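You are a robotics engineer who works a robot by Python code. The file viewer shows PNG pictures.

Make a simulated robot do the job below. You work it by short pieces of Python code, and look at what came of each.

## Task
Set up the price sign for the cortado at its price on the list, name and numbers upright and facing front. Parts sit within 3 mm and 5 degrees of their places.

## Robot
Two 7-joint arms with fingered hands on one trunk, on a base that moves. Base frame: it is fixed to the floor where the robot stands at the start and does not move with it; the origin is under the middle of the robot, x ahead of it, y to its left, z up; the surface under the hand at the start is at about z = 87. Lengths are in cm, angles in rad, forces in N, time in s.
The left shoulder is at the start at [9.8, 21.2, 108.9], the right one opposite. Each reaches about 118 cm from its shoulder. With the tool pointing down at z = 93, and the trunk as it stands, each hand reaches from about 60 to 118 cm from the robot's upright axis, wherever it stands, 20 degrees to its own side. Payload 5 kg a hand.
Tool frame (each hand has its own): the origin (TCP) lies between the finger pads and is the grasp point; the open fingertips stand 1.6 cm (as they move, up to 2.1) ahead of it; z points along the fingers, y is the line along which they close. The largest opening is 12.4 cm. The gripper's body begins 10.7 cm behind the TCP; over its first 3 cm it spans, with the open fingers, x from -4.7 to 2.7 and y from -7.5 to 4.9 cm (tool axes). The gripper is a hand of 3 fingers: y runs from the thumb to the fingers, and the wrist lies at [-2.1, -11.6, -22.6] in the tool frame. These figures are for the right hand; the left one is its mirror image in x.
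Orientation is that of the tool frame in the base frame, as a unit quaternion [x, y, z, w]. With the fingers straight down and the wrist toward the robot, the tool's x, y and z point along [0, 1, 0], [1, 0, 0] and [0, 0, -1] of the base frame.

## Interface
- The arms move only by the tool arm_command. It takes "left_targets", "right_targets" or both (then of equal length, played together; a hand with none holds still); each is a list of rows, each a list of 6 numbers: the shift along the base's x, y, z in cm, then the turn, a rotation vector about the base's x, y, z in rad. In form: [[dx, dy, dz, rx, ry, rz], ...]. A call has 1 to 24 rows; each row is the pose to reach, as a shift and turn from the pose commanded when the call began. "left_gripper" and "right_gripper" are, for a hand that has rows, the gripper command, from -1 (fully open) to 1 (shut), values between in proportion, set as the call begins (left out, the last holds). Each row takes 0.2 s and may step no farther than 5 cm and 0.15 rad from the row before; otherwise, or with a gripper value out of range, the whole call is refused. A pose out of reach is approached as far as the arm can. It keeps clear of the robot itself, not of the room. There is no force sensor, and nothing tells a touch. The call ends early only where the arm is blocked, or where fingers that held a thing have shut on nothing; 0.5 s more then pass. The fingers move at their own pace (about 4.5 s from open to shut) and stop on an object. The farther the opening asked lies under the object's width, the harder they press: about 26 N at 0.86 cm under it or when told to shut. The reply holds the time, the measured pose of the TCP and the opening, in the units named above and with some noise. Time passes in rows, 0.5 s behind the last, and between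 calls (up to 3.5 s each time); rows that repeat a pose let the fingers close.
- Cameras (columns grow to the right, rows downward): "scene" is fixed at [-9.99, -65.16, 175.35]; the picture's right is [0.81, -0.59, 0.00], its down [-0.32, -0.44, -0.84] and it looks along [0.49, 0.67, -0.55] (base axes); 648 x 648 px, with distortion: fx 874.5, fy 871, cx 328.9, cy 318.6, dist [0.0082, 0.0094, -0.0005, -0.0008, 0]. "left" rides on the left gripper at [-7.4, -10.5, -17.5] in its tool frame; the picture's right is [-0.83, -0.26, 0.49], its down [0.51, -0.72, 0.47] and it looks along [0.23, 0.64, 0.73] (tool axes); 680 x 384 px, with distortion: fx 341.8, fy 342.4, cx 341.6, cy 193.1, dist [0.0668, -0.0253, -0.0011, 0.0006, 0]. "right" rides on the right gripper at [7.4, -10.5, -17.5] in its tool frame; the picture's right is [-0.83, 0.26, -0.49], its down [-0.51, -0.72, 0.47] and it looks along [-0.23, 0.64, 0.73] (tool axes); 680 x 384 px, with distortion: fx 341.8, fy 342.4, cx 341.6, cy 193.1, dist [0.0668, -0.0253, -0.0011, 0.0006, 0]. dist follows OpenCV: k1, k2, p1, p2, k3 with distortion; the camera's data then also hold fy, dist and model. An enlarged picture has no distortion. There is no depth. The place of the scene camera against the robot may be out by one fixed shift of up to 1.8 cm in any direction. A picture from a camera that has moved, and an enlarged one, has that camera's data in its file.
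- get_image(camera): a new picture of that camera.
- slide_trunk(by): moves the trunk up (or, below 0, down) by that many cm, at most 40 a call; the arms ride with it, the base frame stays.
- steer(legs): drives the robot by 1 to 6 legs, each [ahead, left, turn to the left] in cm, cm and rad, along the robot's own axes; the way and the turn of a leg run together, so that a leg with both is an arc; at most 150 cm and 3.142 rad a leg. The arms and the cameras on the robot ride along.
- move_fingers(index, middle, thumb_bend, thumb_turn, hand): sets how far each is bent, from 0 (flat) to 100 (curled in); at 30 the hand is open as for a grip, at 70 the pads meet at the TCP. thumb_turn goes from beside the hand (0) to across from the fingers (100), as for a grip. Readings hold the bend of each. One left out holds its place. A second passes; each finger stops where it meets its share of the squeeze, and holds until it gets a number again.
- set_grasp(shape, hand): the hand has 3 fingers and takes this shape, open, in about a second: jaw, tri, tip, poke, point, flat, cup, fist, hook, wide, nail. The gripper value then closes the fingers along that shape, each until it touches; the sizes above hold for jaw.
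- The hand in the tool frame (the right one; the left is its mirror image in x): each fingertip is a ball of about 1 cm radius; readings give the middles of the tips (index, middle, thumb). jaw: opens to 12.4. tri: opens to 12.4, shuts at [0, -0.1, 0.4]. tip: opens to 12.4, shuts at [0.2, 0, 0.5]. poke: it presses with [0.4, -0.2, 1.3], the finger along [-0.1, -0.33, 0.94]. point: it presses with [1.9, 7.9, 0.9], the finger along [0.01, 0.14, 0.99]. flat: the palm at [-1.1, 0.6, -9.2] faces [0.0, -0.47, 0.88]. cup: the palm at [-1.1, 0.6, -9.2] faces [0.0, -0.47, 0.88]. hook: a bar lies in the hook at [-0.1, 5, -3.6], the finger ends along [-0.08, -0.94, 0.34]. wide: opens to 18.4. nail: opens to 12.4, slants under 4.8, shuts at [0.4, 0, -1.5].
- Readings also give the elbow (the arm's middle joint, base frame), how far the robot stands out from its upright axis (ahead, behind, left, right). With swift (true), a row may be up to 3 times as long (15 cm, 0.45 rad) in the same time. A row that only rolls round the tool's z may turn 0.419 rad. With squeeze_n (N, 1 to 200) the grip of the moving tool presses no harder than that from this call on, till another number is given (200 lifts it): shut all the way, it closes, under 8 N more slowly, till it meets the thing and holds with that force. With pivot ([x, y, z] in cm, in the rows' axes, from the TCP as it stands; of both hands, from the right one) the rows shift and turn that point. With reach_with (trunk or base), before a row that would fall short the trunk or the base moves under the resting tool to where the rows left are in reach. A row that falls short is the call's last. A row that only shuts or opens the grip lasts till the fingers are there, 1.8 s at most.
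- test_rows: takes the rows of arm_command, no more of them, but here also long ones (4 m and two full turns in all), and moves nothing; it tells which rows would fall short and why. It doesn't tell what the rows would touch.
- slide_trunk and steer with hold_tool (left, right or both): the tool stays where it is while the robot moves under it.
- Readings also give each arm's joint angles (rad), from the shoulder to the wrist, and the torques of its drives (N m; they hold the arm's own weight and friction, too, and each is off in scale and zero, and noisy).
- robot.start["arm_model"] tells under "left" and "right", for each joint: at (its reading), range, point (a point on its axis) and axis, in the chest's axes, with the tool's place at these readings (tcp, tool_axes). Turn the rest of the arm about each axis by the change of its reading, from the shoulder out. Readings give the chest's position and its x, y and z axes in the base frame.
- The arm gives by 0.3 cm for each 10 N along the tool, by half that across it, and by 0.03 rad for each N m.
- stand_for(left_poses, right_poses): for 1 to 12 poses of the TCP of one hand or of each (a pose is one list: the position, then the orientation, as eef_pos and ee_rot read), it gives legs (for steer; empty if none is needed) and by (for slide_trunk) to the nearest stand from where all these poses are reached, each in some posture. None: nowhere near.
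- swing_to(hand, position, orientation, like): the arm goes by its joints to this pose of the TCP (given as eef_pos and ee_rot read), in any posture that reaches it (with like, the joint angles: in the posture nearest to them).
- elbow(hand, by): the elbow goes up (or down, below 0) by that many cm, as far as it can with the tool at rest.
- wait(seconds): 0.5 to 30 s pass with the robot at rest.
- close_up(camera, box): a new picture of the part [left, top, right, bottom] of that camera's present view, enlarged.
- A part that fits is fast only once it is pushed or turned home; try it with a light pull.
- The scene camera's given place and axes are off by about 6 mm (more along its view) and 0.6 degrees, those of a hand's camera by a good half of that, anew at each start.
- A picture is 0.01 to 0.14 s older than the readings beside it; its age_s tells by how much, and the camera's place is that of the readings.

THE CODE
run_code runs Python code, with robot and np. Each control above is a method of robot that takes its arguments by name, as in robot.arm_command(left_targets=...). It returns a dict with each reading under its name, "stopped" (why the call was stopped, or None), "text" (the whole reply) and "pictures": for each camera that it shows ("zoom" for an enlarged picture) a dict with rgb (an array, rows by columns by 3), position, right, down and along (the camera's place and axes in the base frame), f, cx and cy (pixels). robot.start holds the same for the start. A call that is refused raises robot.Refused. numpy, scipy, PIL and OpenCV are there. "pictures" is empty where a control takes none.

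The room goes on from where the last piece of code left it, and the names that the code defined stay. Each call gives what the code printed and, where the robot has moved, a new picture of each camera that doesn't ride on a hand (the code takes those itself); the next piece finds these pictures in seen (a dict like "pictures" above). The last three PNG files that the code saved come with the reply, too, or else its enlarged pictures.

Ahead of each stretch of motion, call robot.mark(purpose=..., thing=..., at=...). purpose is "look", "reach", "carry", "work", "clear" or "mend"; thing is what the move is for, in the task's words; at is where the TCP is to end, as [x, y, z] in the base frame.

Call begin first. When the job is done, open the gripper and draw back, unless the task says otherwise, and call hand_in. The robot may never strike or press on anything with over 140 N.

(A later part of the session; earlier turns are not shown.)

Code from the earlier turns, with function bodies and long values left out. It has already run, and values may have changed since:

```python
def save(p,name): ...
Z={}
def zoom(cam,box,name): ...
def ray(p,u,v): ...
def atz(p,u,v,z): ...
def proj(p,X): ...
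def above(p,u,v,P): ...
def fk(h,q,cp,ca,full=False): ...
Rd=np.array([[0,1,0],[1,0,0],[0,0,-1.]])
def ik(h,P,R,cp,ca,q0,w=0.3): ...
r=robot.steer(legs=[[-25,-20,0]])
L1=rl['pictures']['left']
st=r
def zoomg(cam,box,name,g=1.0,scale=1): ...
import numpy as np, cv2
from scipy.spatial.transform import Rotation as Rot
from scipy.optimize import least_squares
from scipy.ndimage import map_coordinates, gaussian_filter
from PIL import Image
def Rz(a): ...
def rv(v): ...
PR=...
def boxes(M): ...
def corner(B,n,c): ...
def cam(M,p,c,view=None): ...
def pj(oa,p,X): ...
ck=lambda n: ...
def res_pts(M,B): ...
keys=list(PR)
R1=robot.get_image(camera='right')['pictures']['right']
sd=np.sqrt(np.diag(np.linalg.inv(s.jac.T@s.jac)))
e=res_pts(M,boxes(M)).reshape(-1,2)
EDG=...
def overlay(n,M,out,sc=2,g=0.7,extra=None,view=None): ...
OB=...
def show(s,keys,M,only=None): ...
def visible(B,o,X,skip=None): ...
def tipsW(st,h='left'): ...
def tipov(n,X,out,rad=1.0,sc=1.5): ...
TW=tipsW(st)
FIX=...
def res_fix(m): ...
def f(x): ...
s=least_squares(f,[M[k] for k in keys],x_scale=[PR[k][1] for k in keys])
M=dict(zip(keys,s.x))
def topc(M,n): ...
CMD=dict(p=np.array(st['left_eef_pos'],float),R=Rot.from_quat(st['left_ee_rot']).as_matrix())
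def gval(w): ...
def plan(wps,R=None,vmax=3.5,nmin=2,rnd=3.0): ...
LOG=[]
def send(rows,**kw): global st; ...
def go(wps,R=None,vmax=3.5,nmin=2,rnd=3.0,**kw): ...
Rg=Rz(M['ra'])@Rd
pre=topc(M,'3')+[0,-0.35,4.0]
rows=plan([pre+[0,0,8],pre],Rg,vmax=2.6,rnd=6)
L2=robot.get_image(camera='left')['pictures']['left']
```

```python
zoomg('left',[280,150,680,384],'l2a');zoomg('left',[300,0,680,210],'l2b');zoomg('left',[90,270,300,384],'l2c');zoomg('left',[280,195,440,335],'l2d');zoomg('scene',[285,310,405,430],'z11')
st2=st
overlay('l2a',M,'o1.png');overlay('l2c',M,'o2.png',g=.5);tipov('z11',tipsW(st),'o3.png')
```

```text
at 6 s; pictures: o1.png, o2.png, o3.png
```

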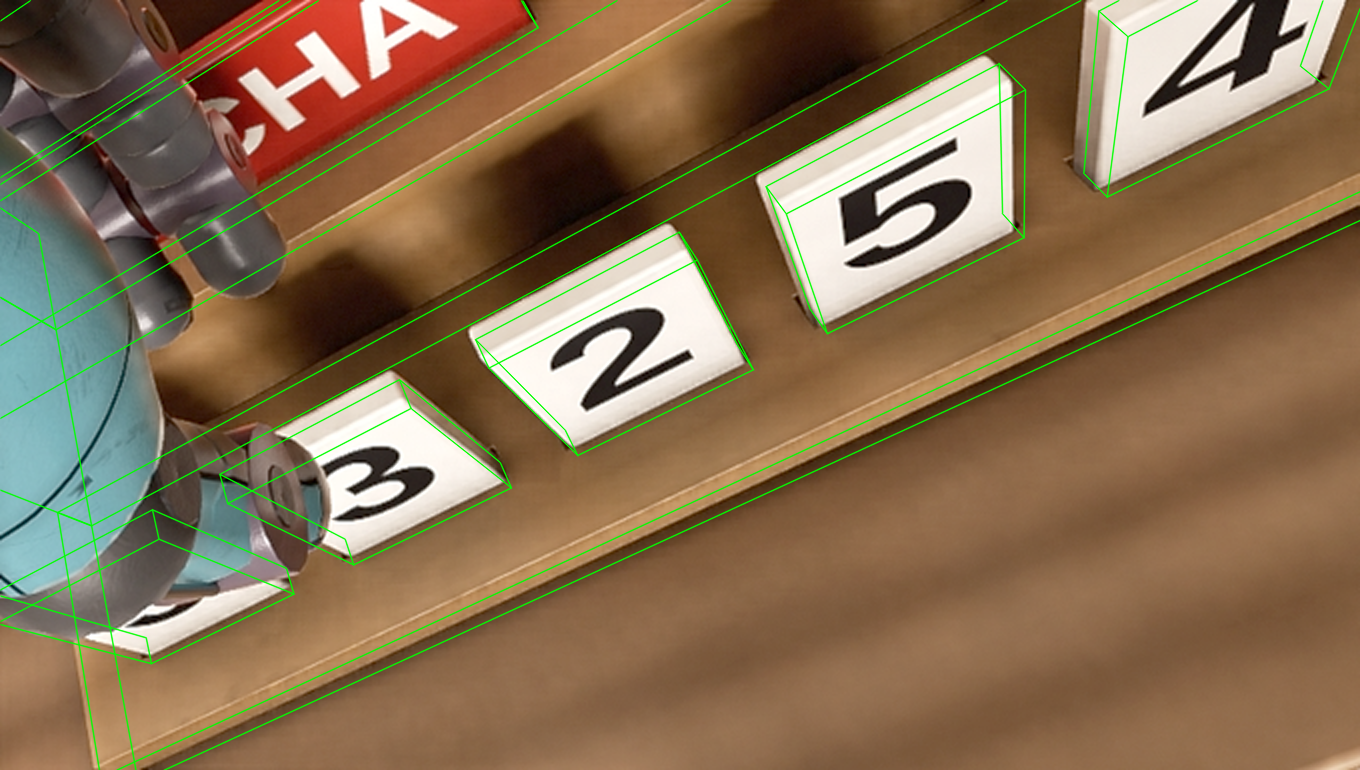

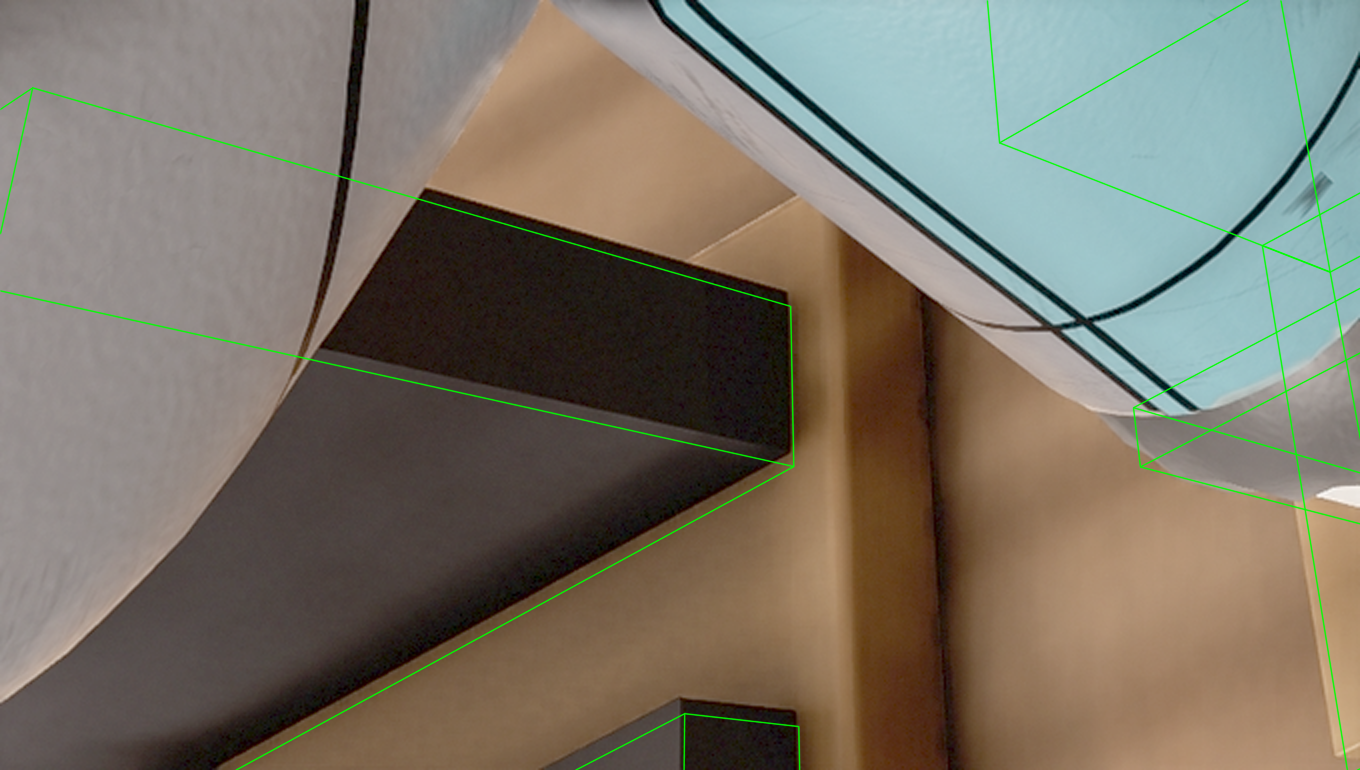

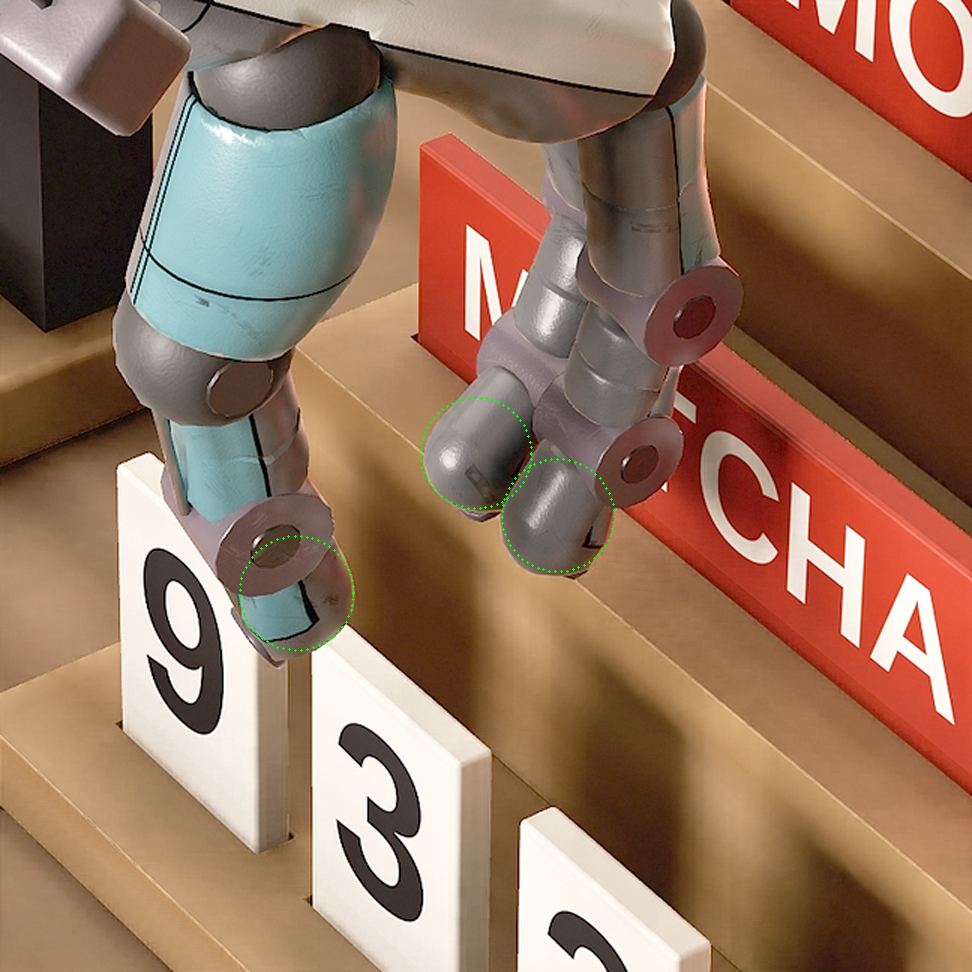

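```python
HM=np.zeros((384,680),np.uint8)
cv2.fillPoly(HM,[np.array([(0,128),(110,108),(205,80),(255,83),(277,113),(328,158),(360,215),(358,243),(345,262),(362,275),(373,300),(364,332),(290,350),(253,337),(180,277),(102,372),(72,384),(0,384)])],1)
HO=HM.copy();cv2.fillPoly(HO,[np.array([(300,120),(345,150),(345,280),(385,330),(402,384),(310,384),(285,350),(255,352),(175,275)])],1)
VIEW={'l1':(L1,HO),'l2':(L2,HM),'r1':(R1,HO[:,::-1].copy())}
def vname(n):
    import re
    return None if n[0]=='z' else re.match(r'[lr]\d+',n).group(0)
def addview(v):
    for i in range(3):
        for k,sg in (('t',0.04),('r',0.0012)):
            PR[v+k+str(i)]=(0,sg);M.setdefault(v+k+str(i),0.)
for v in VIEW: addview(v)
def edges(n,M,only=None,W=6,step=8,B=None,mask=None,thr=6,edg=None,usehand=True):
    p=Z[n];B=B or boxes(M);v=vname(n);oa=cam(M,p,ck(n),v)
    im=255*(p['rgb']/255.)**.6;im=gaussian_filter(im,(.7,.7,0));H,Wd=im.shape[:2];out=[]
    for b in B:
        if only and b not in only: continue
        for c1,c2 in (edg or (EDG[:4] if b[0]=='k' else EDG)):
            if b in('t2','t3') and c1[2]=='D' and c2[2]=='D' and c1[0]==c2[0]: continue
            A,C=corner(B,b,c1),corner(B,b,c2)
            if min((A-oa[0])@oa[1][:,2],(C-oa[0])@oa[1][:,2])<3: continue
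            a,c=pj(oa,p,[A,C]);Ln=np.linalg.norm(c-a);m=int(min(Ln/step,400))
            if m<2: continue
            L3=np.linalg.norm(C-A);e=min(.3,.15/L3);t=np.linspace(e,1-e,m);X=A+t[:,None]*(C-A);uv=pj(oa,p,X)
            ok=(uv[:,0]>W+2)&(uv[:,0]<Wd-W-3)&(uv[:,1]>W+2)&(uv[:,1]<H-W-3)&visible(B,oa[0],X)
            if v and usehand:
                q=proj(VIEW[v][0],X).round();q=np.clip(q,0,[679,383]).astype(int);ok&=VIEW[v][1][q[:,1],q[:,0]]==0
            if mask is not None:
                ok&=np.array([not any(cv2.pointPolygonTest(np.array(mk,np.float32),(float(u_),float(v_)),False)>=0 for mk in mask) for u_,v_ in uv])
            if ok.sum()<2: continue
            t,uv=t[ok],uv[ok];nr=np.array([-(c-a)[1],(c-a)[0]])/Ln;ss=np.arange(-W,W+.01,.25)
            pts=uv[:,None]+ss[None,:,None]*nr
            pr=np.stack([map_coordinates(im[...,k],[pts[...,1],pts[...,0]],order=1) for k in range(3)],-1)
            g=gaussian_filter(np.linalg.norm(np.gradient(gaussian_filter(pr,(0,2,0)),.25,axis=1),axis=-1),(0,1));j=g.argmax(1)
            good=(j>2)&(j<len(ss)-3)&(g.max(1)>thr)
            if good.sum()>=2: out.append((n,b,c1,c2,t[good],uv[good]+ss[j[good]][:,None]*nr,nr))
    return out
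def res_edges(m,B,E,raw=False):
    out=[];C={}
    for n,b,c1,c2,t,uv,nr in E:
        if n not in C:C[n]=cam(m,Z[n],ck(n),vname(n))
        A,D=corner(B,b,c1),corner(B,b,c2);X=A+t[:,None]*(D-A);Q=(X-C[n][0])@C[n][1]
        e=(Q[:,:2]/Q[:,2:]*Z[n]['f']+[Z[n]['cx'],Z[n]['cy']]-uv)@nr*Q[:,2]/Z[n]['f']
        if raw: out.append(e);continue
        e=e/0.025;out.append(np.sign(e)*np.sqrt(np.log1p(e*e))*min(1,1.5/np.sqrt(len(e))))
    return out if raw else np.concatenate(out)
TW=tipsW(st2)
FIX+=[('z11',TW[2],297/1.5,598/1.5,4),('z11',TW[0],557/1.5,519/1.5,4),('z11',TW[1],475/1.5,459/1.5,4),('l2a',TW[0],238/2,250/2,3),('l2a',TW[1],145/2,298/2,3)]
OB+=[('l2a','2','BLT',234,164),('l2a','2','BRT',335,111.5),('l2a','5','BRT',494,27.5),('l2a','5','FLD',410,163),('l2a','3','BRT',196,185),('l2c','wall','FRD',395,226),('l2c','wall','BRD',393.5,146),('l2c','rail','BRT',340,348.5),('l2c','rail','BRD',397,355)]
def res_pts(M,B):
    return np.concatenate([(pj(cam(M,Z[i],ck(i),vname(i)),Z[i],corner(B,n,c))[0]-[u,v])/1.0 for i,n,c,u,v in OB])
def fit(E=None,only=None):
    global M,keys
    keys=list(PR)
    def f(x):
        m=dict(zip(keys,x));B=boxes(m);return np.r_[res_pts(m,B)*(1 if E is None else .3),res_fix(m),[] if E is None else res_edges(m,B,E),[(m[k]-PR[k][0])/PR[k][1] for k in keys]]
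    s=least_squares(f,[M[k] for k in keys],x_scale=[PR[k][1] for k in keys],max_nfev=15);M=dict(zip(keys,s.x));show(s,keys,M,only)
fit(only=lambda k:k in('rx','ry','zt','ra'))
rack=['t1','t2','t3','9','3','2','5','4','7','cort','chai','mocha','matcha'];sign=['rail','wall','k1','k2','k3','kn']
E=sum([edges(n,M,rack,W=4) for n in ['z1','z2','z3','z4','l1a','l1b','l1c','l2a','l2b','r1a']],[])+sum([edges(n,M,sign,W=5,thr=3) for n in ['z7','z8','l2c','l1a']],[])
print(len(E));fit(E)
e=res_edges(M,boxes(M),E,True)
for n in sorted(set(x[0] for x in E)): print(n,np.median(np.abs(np.concatenate([a for a,x in zip(e,E) if x[0]==n]))).round(3),end='; ')
print({n:topc(M,n) for n in ['3','7','5','cort','k1','k2','k3','kn']})
```

```text
zt 86.91(0.14), rx 47.86(0.10), ry 5.88(0.10), ra -0.0199(0.0037)
415
zt 86.85(0.12), rx 48.00(0.09), ry 5.95(0.09), ra -0.0198(0.0030), rw 20.49(0.04), d1 7.49(0.02), d2 14.96(0.03), d3 19.47(0.04), h1 1.69(0.02), h2 7.51(0.03), h3 12.56(0.03), tx 2.42(0.01), tt 0.70(0.01), tw 4.57(0.01), tp 6.39(0.01), th 8.17(0.03), px 17.35(0.04), px2 9.86(0.02), pl 18.00(0.04), pp 10.01(0.02), ph 17.25(0.04), ph2 12.24(0.04), pt 0.70(0.01), sx 51.24(0.15), sy 47.95(0.18), sa -0.0198(0.0031), sw 12.44(0.03), rd 1.38(0.01), rh 4.32(0.10), bh 2.15(0.10), wx 6.71(0.02), wd 1.38(0.01), wh 14.95(0.09), ko 0.86(0.02), kl 4.71(0.02), k1 4.80(0.03), k2 -3.17(0.03), k3 -8.96(0.03), no 0.86(0.02), nl 18.02(0.06), St0 -0.53(0.32), Sr0 -0.0073(0.0008), St1 -0.48(0.10), Sr1 0.0078(0.0026), St2 0.97(0.23), Sr2 0.0013(0.0017), Lt0 0.25(0.07), Lr0 0.0061(0.0018), Lt1 0.51(0.07), Lr1 -0.0058(0.0017), Lt2 -0.38(0.14), Lr2 -0.0072(0.0023), Rt0 0.07(0.15), Rr0 0.0110(0.0024), Rt1 0.30(0.13), Rr1 -0.0030(0.0021), Rt2 -0.33(0.14), Rr2 0.0053(0.0026), l1t0 -0.0155(0.0335), l1r0 -0.0003(0.0009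), l1t1 0.0130(0.0342), l1r1 -0.0010(0.0009), l1t2 -0.0350(0.0370), l1r2 0.0005(0.0009), l2t0 -0.0101(0.0329), l2r0 0.0004(0.0009), l2t1 0.0007(0.0333), l2r1 0.0011(0.0009), l2t2 0.0202(0.0356), l2r2 0.0000(0.0009), r1t0 -0.0053(0.0398), r1r0 0.0003(0.0012), r1t1 -0.0017(0.0398), r1r1 -0.0004(0.0012), r1t2 0.0018(0.0398), r1r2 0.0001(0.0012)
l1a 0.017; l1b 0.018; l1c 0.017; l2a 0.015; l2b 0.018; l2c 0.011; r1a 0.048; z1 0.013; z2 0.01; z3 0.011; z4 0.012; z7 0.009; z8 0.01; {'3': array([50.61, 15.49, 95.02]), '7': array([ 50.11, -10.07,  95.02]), '5': array([50.36,  2.71, 95.02]), 'cort': array([ 65.15,  -4.4 , 104.1 ]), 'k1': array([51.34, 52.75, 91.17]), 'k2': array([51.18, 44.78, 91.17]), 'k3': array([51.07, 38.99, 91.17]), 'kn': array([ 57.95,  47.81, 101.81])}
at 6 s; pictures: none, as the robot has not moved
```

```python
OFF=np.array([0.1,0.06,0.0])
Rg=Rz(-0.0205)@Rd
g=topc(M,'3')+[0.05,-0.35,-1.15]-OFF
go([g],Rg,vmax=2.0)
send([[0]*6],left_gripper=1,squeeze_n=12)
def snap(v,mask=HM):
    p=robot.get_image(camera='left')['pictures']['left'];VIEW[v]=(p,mask);STV[v]=st;return p
STV={'l1':r,'l2':st2}
L3=snap('l3');print(L3['position'])
zoomg('left',[280,150,680,384],'l3a');zoomg('left',[290,160,430,300],'l3d');zoomg('scene',[290,345,398,453],'z12',.7)
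```

```text
stopped None t 7.5 cmd [50.56 15.08 93.87] meas [50.46, 15.18, 93.99] rot(mrad) [  5.66  -5.66 -19.8 ] w 2.83 
 tips [[-0.84, 2.52, 0.49], [1.42, 2.31, 0.37], [-0.04, -2.62, 0.43]] bend [60.0, 62.0, 61.0, 100.0] 
 q [1.712, 1.105, -0.794, 1.957, 1.07, -1.454, 0.668] tau [39.69, 12.49, 14.41, 2.62, -1.06, 1.24, 0.15] elbow [6.37, 42.79, 100.09] chest [-17.28, -20.27, 110.25]
stopped None t 9.3 cmd [50.56 15.08 93.87] meas [50.63, 15.17, 93.79] rot(mrad) [  4.24  -1.41 -22.63] w 0.29 
 tips [[-0.87, 1.1, 0.47], [1.57, 1.04, 0.52], [-0.02, -1.17, 0.3]] bend [69.0, 69.0, 69.0, 100.0] 
 q [1.714, 1.103, -0.794, 1.953, 1.073, -1.456, 0.665] tau [42.78, 14.0, 15.83, 4.05, -0.63, 1.19, 0.17] elbow [6.32, 42.87, 99.94] chest [-17.2, -20.22, 110.07]
[ 39.93   7.92 111.3 ]
at 9 s; pictures: scene, l3a.png, l3d.png, z12.png
```

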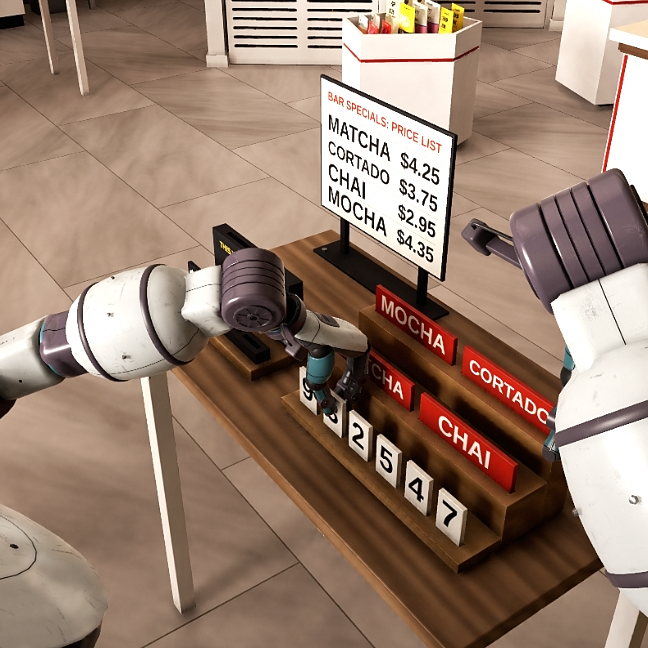

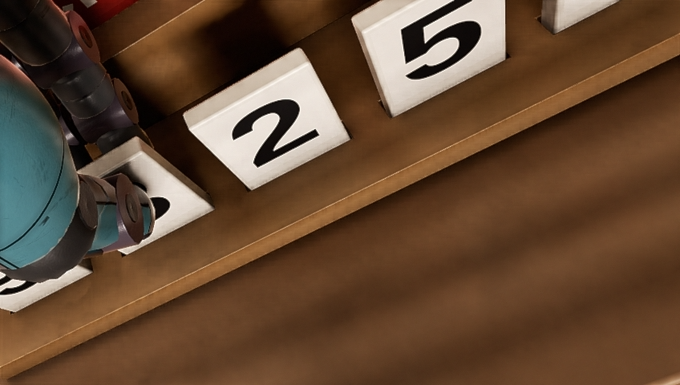

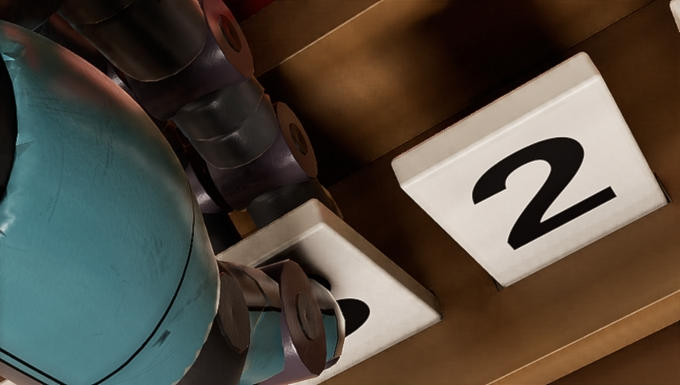

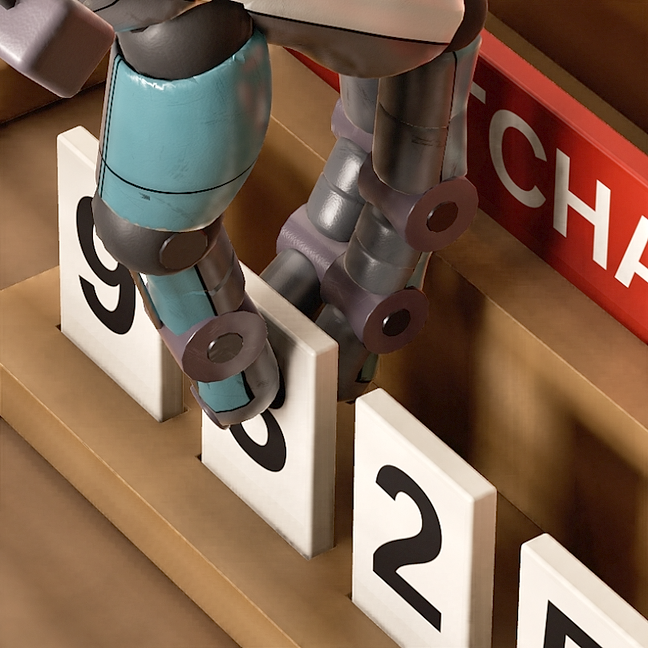

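```python
def rayM(n,u,v):
    o,A=cam(M,Z[n],ck(n),vname(n));p=Z[n];d=A@[(u-p['cx'])/p['f'],(v-p['cy'])/p['f'],1];return o,d/np.linalg.norm(d)
def tri(*obs):
    Am=np.zeros((3,3));b=np.zeros(3);rs=[rayM(*o) for o in obs]
    for o,d in rs: Q=np.eye(3)-np.outer(d,d);Am+=Q;b+=Q@o
    X=np.linalg.solve(Am,b);return X,[round(np.linalg.norm(np.cross(X-o,d)),2) for o,d in rs]
def tool(st,X): return (X-st['left_eef_pos'])@Rot.from_quat(st['left_ee_rot']).as_matrix()
for nm,a,b in [('PIP',('z12',443,215),('l3d',232,33)),('DIP',('z12',396,321),('l3d',298,137))]:
    X,e=tri(a,b);print(nm,X,e,tool(st,X))
for nm,a,b in [('PIP',('z11',695/1.5,317/1.5),('l2a',160/2,30/2)),('DIP',('z11',641/1.5,464/1.5),('l2a',234/2,150/2))]:
    X,e=tri(a,b);print('3cm',nm,X,e,tool(st2,X))
def onx(n,u,v,st,x):
    o,d=rayM(n,u,v);a=tool(st,o);b=tool(st,o+d)-a;return a+b*(x-a[0])/b[0]
for x in(-2.1,-2.5,-3): print('open idx PIP',onx('z10',798/1.5,290/1.5,r,x),'DIP',onx('z10',839/1.5,427/1.5,r,x))
for x in(0,.3,.6): print('open mid PIP',onx('z10',823/1.5,173/1.5,r,x))
zoomg('scene',[335,340,395,400],'z13',.6);overlay('z13',M,'o1.png',sc=1.5,g=.6);overlay('z12',M,'o2.png',sc=1.5)
R3=robot.get_image(camera='right')['pictures']['right'];save(R3,'R3.png')
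```

```text
PIP [53.81 12.79 97.79] [np.float64(0.13), np.float64(0.13)] [-2.29  3.24 -4.  ]
DIP [52.67 13.08 94.95] [np.float64(0.09), np.float64(0.09)] [-2.04  2.09 -1.16]
3cm PIP [ 54.9   12.76 103.04] [np.float64(0.07), np.float64(0.07)] [-2.26  4.37 -3.99]
3cm DIP [54.15 13.19 99.96] [np.float64(0.03), np.float64(0.03)] [-1.85  3.61 -0.9 ]
open idx PIP [-2.1   5.5  -4.39] DIP [-2.1   6.37 -1.55]
open idx PIP [-2.5   5.21 -4.61] DIP [-2.5   6.07 -1.79]
open idx PIP [-3.    4.85 -4.89] DIP [-3.    5.71 -2.09]
open mid PIP [ 0.    7.58 -5.29]
open mid PIP [ 0.3   7.8  -5.13]
open mid PIP [ 0.6   8.02 -4.97]
at 9 s; pictures: o1.png, o2.png, R3.png
```

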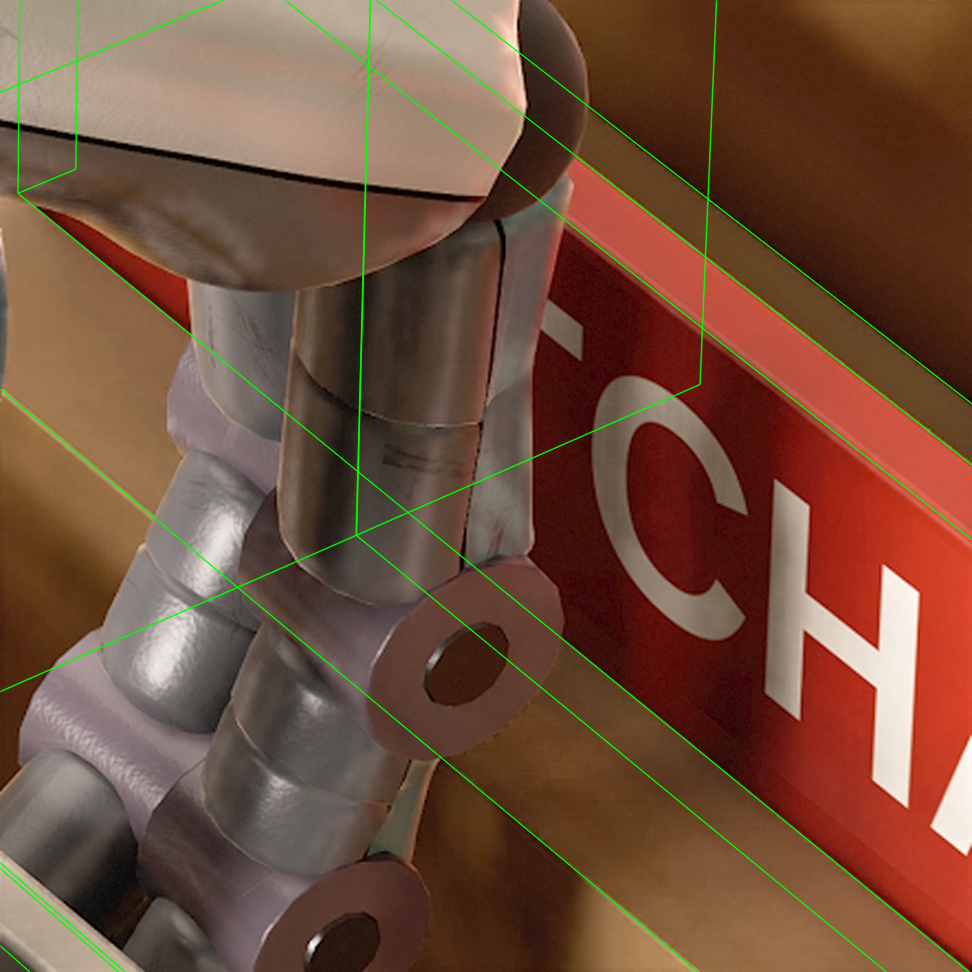

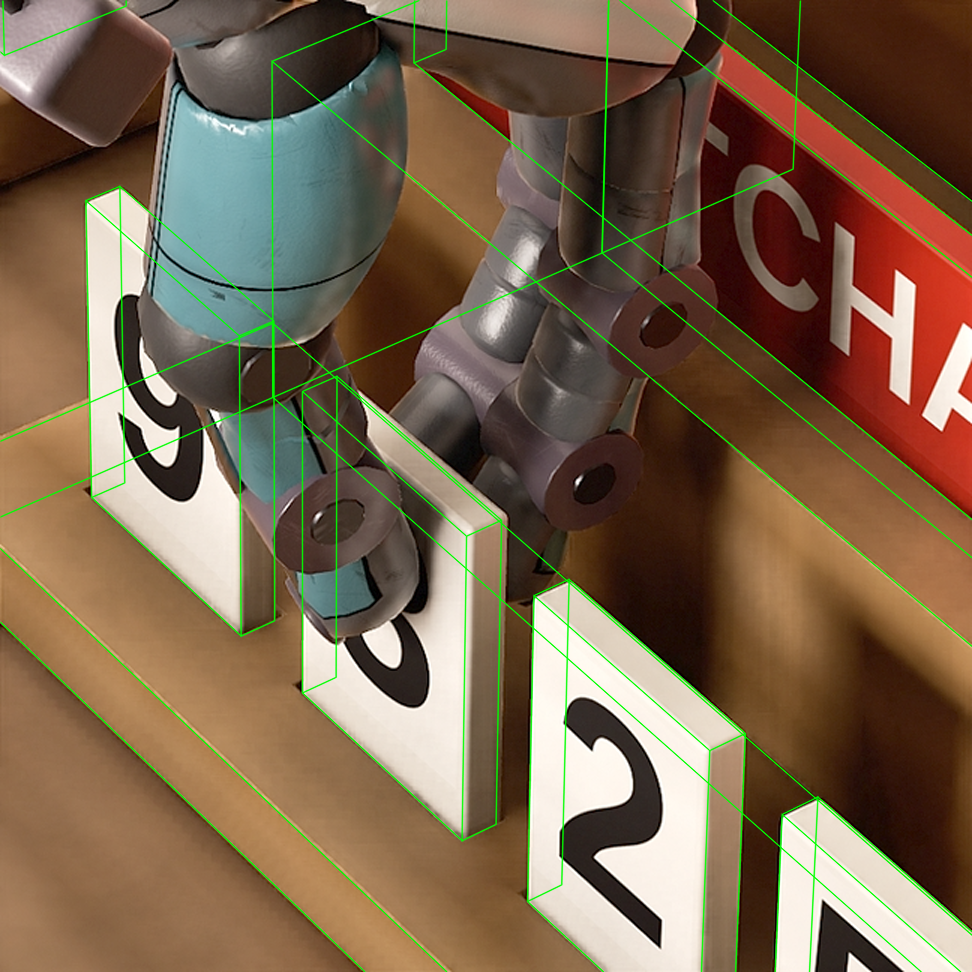

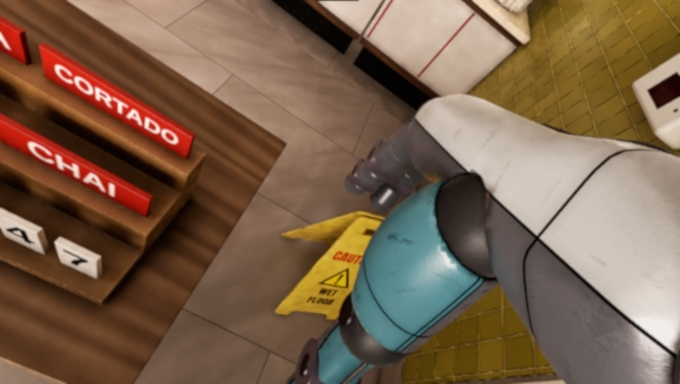

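```python
def Ry(a): return rv([0,a,0])
k=topc(M,'k1')
hov=np.array([k[0]-0.35,k[1]-0.35,100.2])-OFF
robot.mark(purpose='carry',thing='number tile 3',at=[hov[0],hov[1],96.0])
p0=CMD['p'].copy()
rows=plan([[p0[0],p0[1],104.5],[hov[0],hov[1],104.5],hov],None,vmax=3.2,rnd=[5,4])
def addrot(rows,R,i0,i1):
    w=Rot.from_matrix(R@CMD['R'].T).as_rotvec();t=np.clip((np.arange(len(rows))+1-i0)/(i1-i0),0,1);rows[:,3:]=(3*t**2-2*t**3)[:,None]*w;return rows
rows=addrot(rows,Rz(-0.0205)@Ry(-np.radians(4))@Rd,5,len(rows)-3)
print(rows[:8])
send(rows)
L4=snap('l4');print(L4['position']);save(L4,'L4.png')
zoomg('left',[280,170,500,384],'l4a',.55);zoomg('scene',[165,215,275,325],'z14',.55)
```

```text
[[ 0.    0.    0.27 -0.   -0.    0.  ]
 [ 0.    0.    1.04 -0.   -0.    0.  ]
 [ 0.    0.    2.27 -0.   -0.    0.  ]
 [ 0.    0.    3.91 -0.   -0.    0.  ]
 [ 0.    0.01  5.91 -0.   -0.    0.  ]
 [ 0.    0.46  8.17 -0.   -0.    0.  ]
 [ 0.02  2.16 10.03 -0.   -0.    0.  ]
 [ 0.04  4.86 10.62 -0.   -0.01  0.  ]]
stopped None t 14.2 cmd [ 50.89  52.34 100.2 ] meas [50.92, 52.41, 100.14] rot(mrad) [  1.41 -69.33 -18.39] w 0.29 
 tips [[-0.87, 1.1, 0.47], [1.57, 1.04, 0.52], [-0.02, -1.17, 0.3]] bend [69.0, 69.0, 69.0, 100.0] 
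 q [1.717, 1.328, -0.649, 1.328, 1.421, -1.265, -0.122] tau [36.68, 20.47, 15.39, 6.75, 0.42, 1.52, 0.14] elbow [-2.42, 47.16, 105.3] chest [-17.19, -20.21, 110.02]
[ 39.18  45.18 116.71]
at 14 s; pictures: scene, L4.png, l4a.png, z14.png
```

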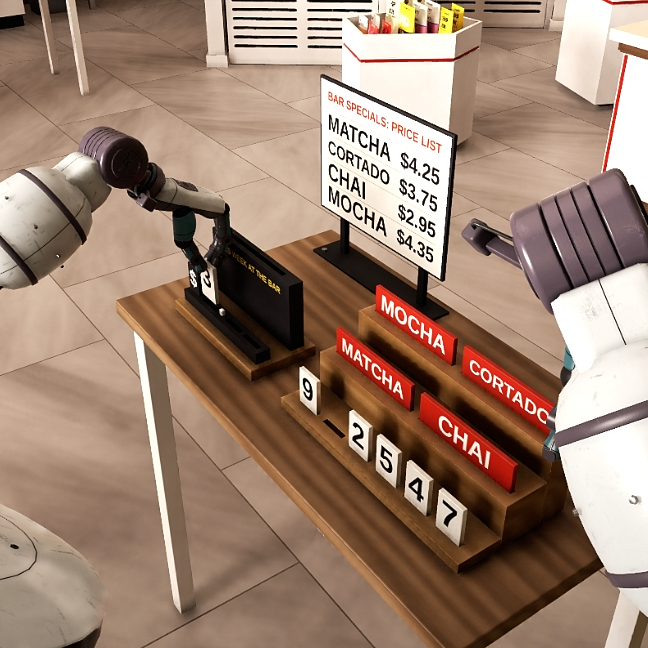

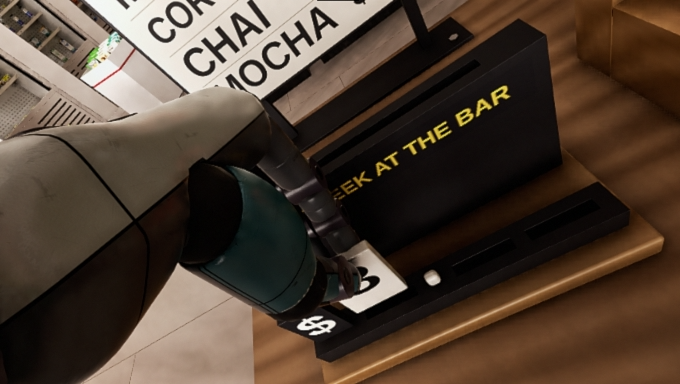

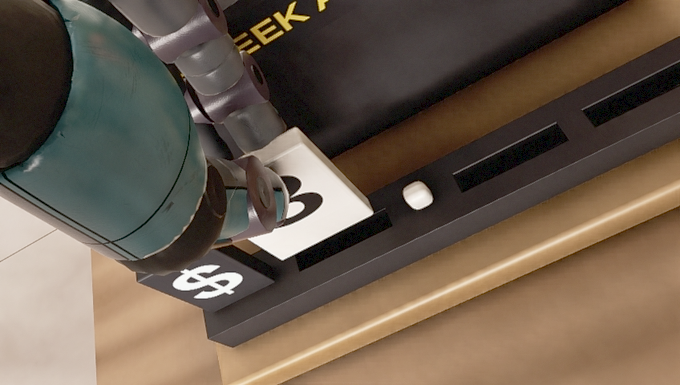

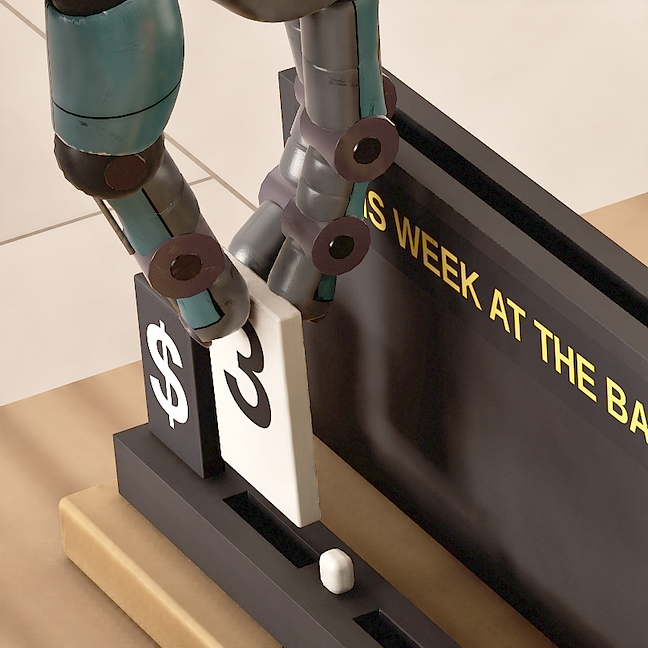

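```python
zoomg('left',[300,10,680,260],'l4b',.55);zoomg('left',[300,160,680,384],'l4c',.55)
addview('l4')
OB+=[('l4a','k1','FLT',300,271),('l4a','k1','FRT',392,226),('l4a','k2','FLT',461,194),('l4a','k2','FRT',570,140),('l4a','k2','BRT',558,122),('l4a','k3','FLT',595,127),('l4a','rail','FLT',207,338)]
fit(E,only=lambda k:False)
E+=sum([edges(n,M,sign,W=4,thr=3) for n in ['l4a','l4b','l4c']],[])
fit(E,only=lambda k:k[0] in 'szkwL' or k[:2] in('l4','rx','ry','ra','rh','bh'))
print({n:topc(M,n) for n in ['3','7','5','cort','k1','k2','k3','kn']})
def partbox(x,dims): return ((rv(x[3:6]),np.array(x[:3])),[-dims[0]/2,-dims[1]/2,0],[dims[0]/2,dims[1]/2,x[6]])
def fitpart(x0,dims,pts,imgs,masks={},hs=1.0,W=4,iters=2,thr=6,sig=None,skip=()):
    x=np.array(x0,float);Ee=[];sg=np.array(sig or [1,1,1,.1,.1,.1,hs])
    def f(x):
        B={'P':partbox(x,dims)}
        rp=[(pj(cam(M,Z[i],ck(i),vname(i)),Z[i],corner(B,'P',c))[0]-[u,v])*(.3 if Ee else 1) for i,c,u,v in pts]
        return np.concatenate(rp+([res_edges(M,B,Ee)] if Ee else [])+[(x-x0)/sg])
    s=least_squares(f,x);x=s.x
    for it in range(iters):
        Ee=sum([edges(n,M,B={'P':partbox(x,dims)},W=W if it==0 else 4,step=5,mask=masks.get(n),thr=thr) for n in imgs],[]);Ee=[e for e in Ee if (e[0],e[2],e[3]) not in skip];s=least_squares(f,x);x=s.x
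    sd=np.sqrt(np.diag(np.linalg.inv(s.jac.T@s.jac)))
    print('part bottom',x[:3],'rot deg',np.degrees(x[3:6]),'h %.2f'%x[6],'sd',sd[:3],np.degrees(sd[3:6]))
    if Ee: print([(e[0],e[2]+e[3],len(a),round(float(np.median(a)),3)) for e,a in zip(Ee,res_edges(M,{'P':partbox(x,dims)},Ee,True))])
    return x
TD=(0.7,4.57)
x3=fitpart([51.4,52.75,93.4,0,-.06,-.02,8],TD,[('z14','FRD',302,528),('z14','BRD',321,520),('z14','FLD',222,459),('z14','FRT',281,319),('z14','BRT',301,312),('l4a','FRD',374,214),('l4a','FLD',281,261),('l4a','BRT',296,126)],['z14','l4a'],
  masks={'z14':[[(100,150),(230,240),(256,290),(252,325),(215,350),(150,330)]]})
ex={'P':partbox(x3,TD)};overlay('z14',M,'o1.png',sc=1.6,g=.55,extra=ex);overlay('l4a',M,'o2.png',g=.55,extra=ex,view='l4')
```

```text
zt 86.93(0.12), rx 48.00(0.09), ry 5.90(0.09), ra -0.0157(0.0017), sx 51.07(0.10), sy 47.84(0.10), sa -0.0159(0.0017), sw 12.43(0.02), rh 4.30(0.06), bh 2.15(0.06), wx 6.70(0.01), wd 1.38(0.01), wh 14.91(0.07), ko 0.87(0.01), kl 4.71(0.01), k1 4.80(0.02), k2 -3.17(0.01), k3 -8.96(0.02), Lt0 0.27(0.07), Lr0 0.0028(0.0013), Lt1 0.41(0.06), Lr1 -0.0074(0.0012), Lt2 -0.41(0.14), Lr2 -0.0105(0.0014), l4t0 0.0219(0.0379), l4r0 0.0002(0.0010), l4t1 0.0420(0.0374), l4r1 0.0001(0.0010), l4t2 0.0817(0.0319), l4r2 0.0018(0.0009)
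{'3': array([50.57, 15.43, 95.09]), '7': array([ 50.17, -10.08,  95.09]), '5': array([50.37,  2.67, 95.09]), 'cort': array([ 65.17,  -4.36, 104.14]), 'k1': array([51.14, 52.63, 91.23]), 'k2': array([51.02, 44.67, 91.23]), 'k3': array([50.93, 38.88, 91.23]), 'kn': array([ 57.76,  47.73, 101.84])}
part bottom [51.31 52.85 92.51] rot deg [ 2.4  -2.08  0.79] h 7.35 sd [0.02 0.02 0.02] [0.24 0.27 0.31]
[('z14', 'FLTFRT', 6, 0.078), ('z14', 'BLTBRT', 15, 0.035), ('z14', 'FRTBRT', 4, 0.001), ('z14', 'FLDFRD', 21, -0.001), ('z14', 'FRDBRD', 4, 0.013), ('z14', 'FLTFLD', 22, 0.007), ('z14', 'FRTFRD', 41, 0.022), ('z14', 'BRTBRD', 41, 0.007), ('l4a', 'FLTFRT', 8, -0.014), ('l4a', 'BLTBRT', 5, -0.018), ('l4a', 'FRTBRT', 3, -0.044), ('l4a', 'FLDFRD', 16, -0.032), ('l4a', 'FRDBRD', 3, 0.001), ('l4a', 'FRTFRD', 20, -0.008), ('l4a', 'BRTBRD', 20, -0.0)]
at 14 s; pictures: l4c.png, o1.png, o2.png
```

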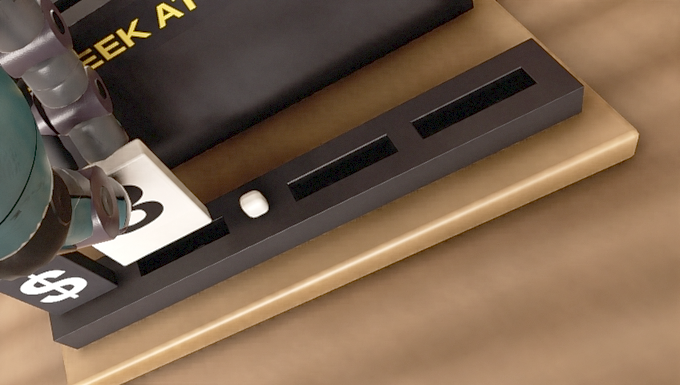

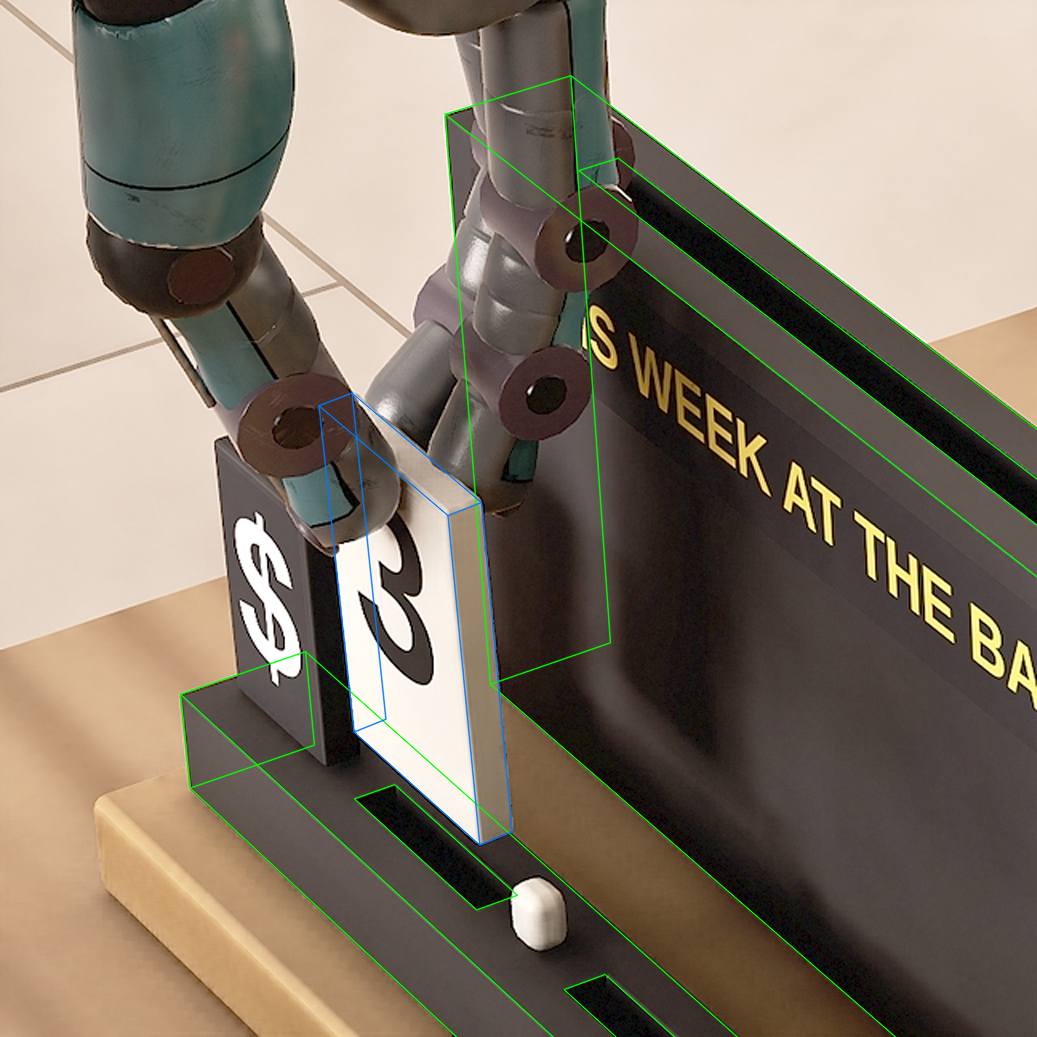

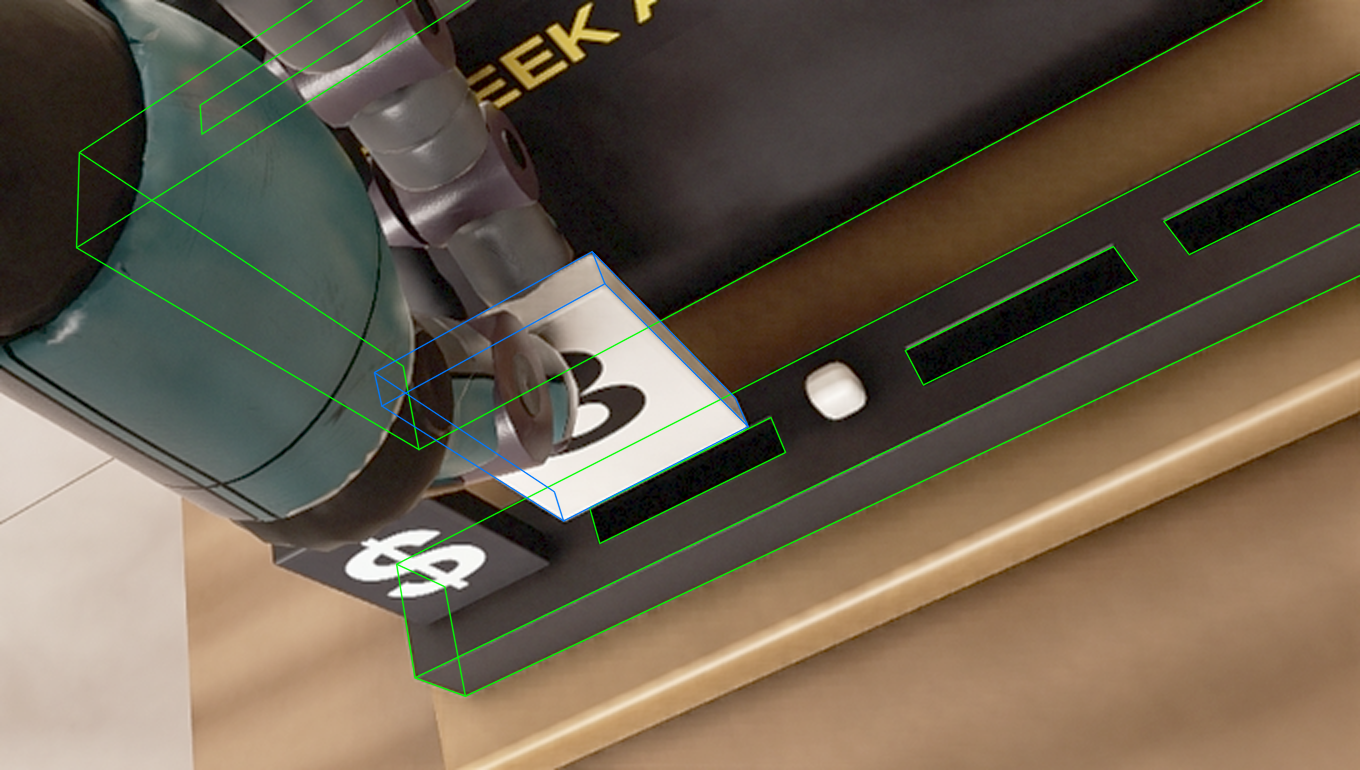

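```python
zoomg('left',[310,220,440,330],'l4d',.55);zoomg('scene',[178,245,248,315],'z15',.55,1.5);zoomg('scene',[310,400,360,450],'z16',.55)
```

```text
at 14 s; pictures: l4d.png, z15.png, z16.png
```

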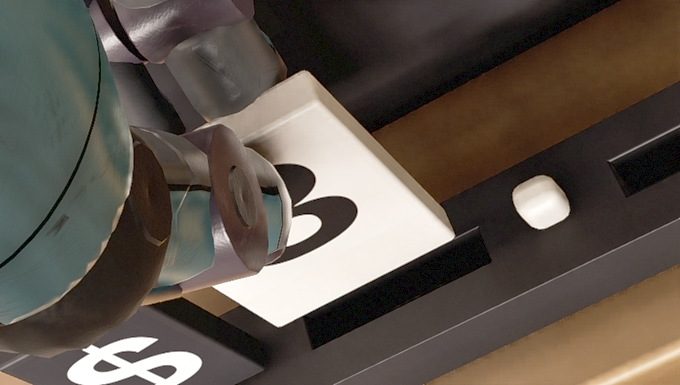

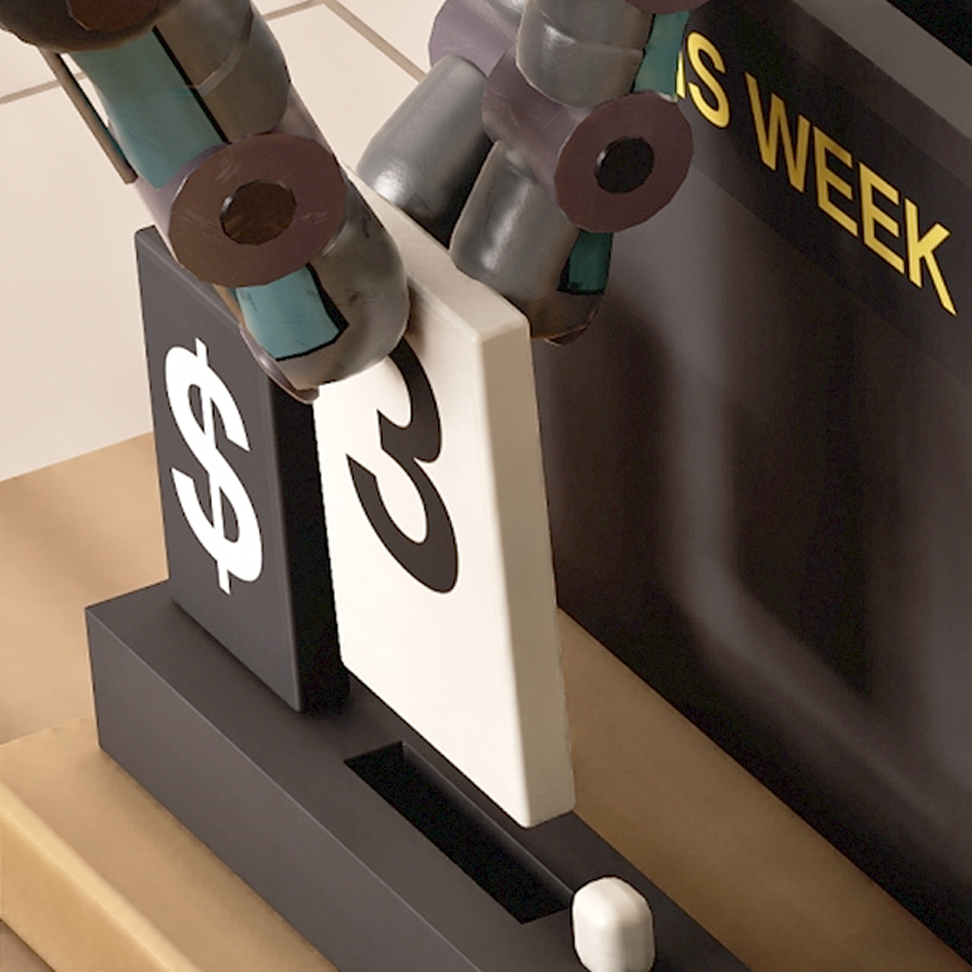

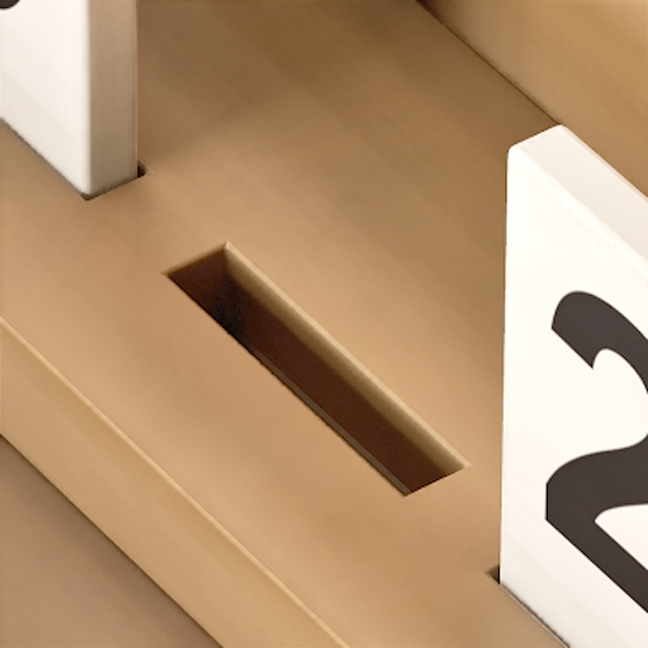

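```python
mk={'z15':[[(0,0),(225,100),(275,165),(280,215),(250,255),(205,275),(100,250)],[(225,0),(480,0),(420,230),(365,228),(345,196),(310,182),(235,118)]]}
x3b=fitpart(x3,TD,[],['z15','l4d'],masks=mk,W=7,skip=[('z15','FLT','FRT'),('z15','FRT','FRD'),('z15','FRT','BRT'),('l4d','FLT','FRT'),('l4d','FRT','FRD'),('l4d','FRT','BRT')])
Ek=edges('z15',M,['k1','rail'],W=7,thr=2)+edges('l4d',M,['k1','k2','rail'],W=7,thr=2)
print([(e[0],e[1],e[2]+e[3],len(a),round(float(np.median(a)),3)) for e,a in zip(Ek,res_edges(M,boxes(M),Ek,True))])
ex={'P':partbox(x3b,TD)};overlay('z15',M,'o1.png',sc=1.6,g=.5,extra=ex);overlay('l4d',M,'o2.png',g=.5,extra=ex,view='l4')
```

```text
part bottom [51.31 52.85 92.49] rot deg [ 2.22 -1.72  0.6 ] h 7.27 sd [0.02 0.02 0.02] [0.36 0.41 0.38]
[('z15', 'BLTBRT', 10, 0.056), ('z15', 'FLDFRD', 33, 0.01), ('z15', 'FRDBRD', 6, 0.002), ('z15', 'FLTFLD', 34, -0.0), ('z15', 'BRTBRD', 64, 0.013), ('l4d', 'BLTBRT', 10, -0.009), ('l4d', 'FLDFRD', 31, -0.016), ('l4d', 'FRDBRD', 6, 0.0), ('l4d', 'BRTBRD', 39, -0.0)]
[('z15', 'rail', 'FLTFRT', 46, 0.0), ('z15', 'rail', 'BLTBRT', 32, 0.034), ('z15', 'rail', 'FLTBLT', 11, -0.015), ('z15', 'rail', 'FLDFRD', 28, -0.02), ('z15', 'rail', 'FLTFLD', 11, -0.005), ('z15', 'k1', 'FLTFRT', 20, 0.005), ('z15', 'k1', 'BLTBRT', 20, 0.033), ('z15', 'k1', 'FLTBLT', 5, -0.015), ('z15', 'k1', 'FRTBRT', 5, -0.014), ('l4d', 'rail', 'FLTFRT', 47, 0.0), ('l4d', 'rail', 'BLTBRT', 40, 0.04), ('l4d', 'rail', 'FLDFRD', 33, -0.006), ('l4d', 'k1', 'FLTFRT', 25, -0.011), ('l4d', 'k1', 'BLTBRT', 22, 0.003), ('l4d', 'k1', 'FRTBRT', 4, 0.0), ('l4d', 'k2', 'FLTFRT', 6, -0.038), ('l4d', 'k2', 'BLTBRT', 9, -0.011), ('l4d', 'k2', 'FLTBLT', 4, 0.014)]
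at 14 s; pictures: o1.png, o2.png
```

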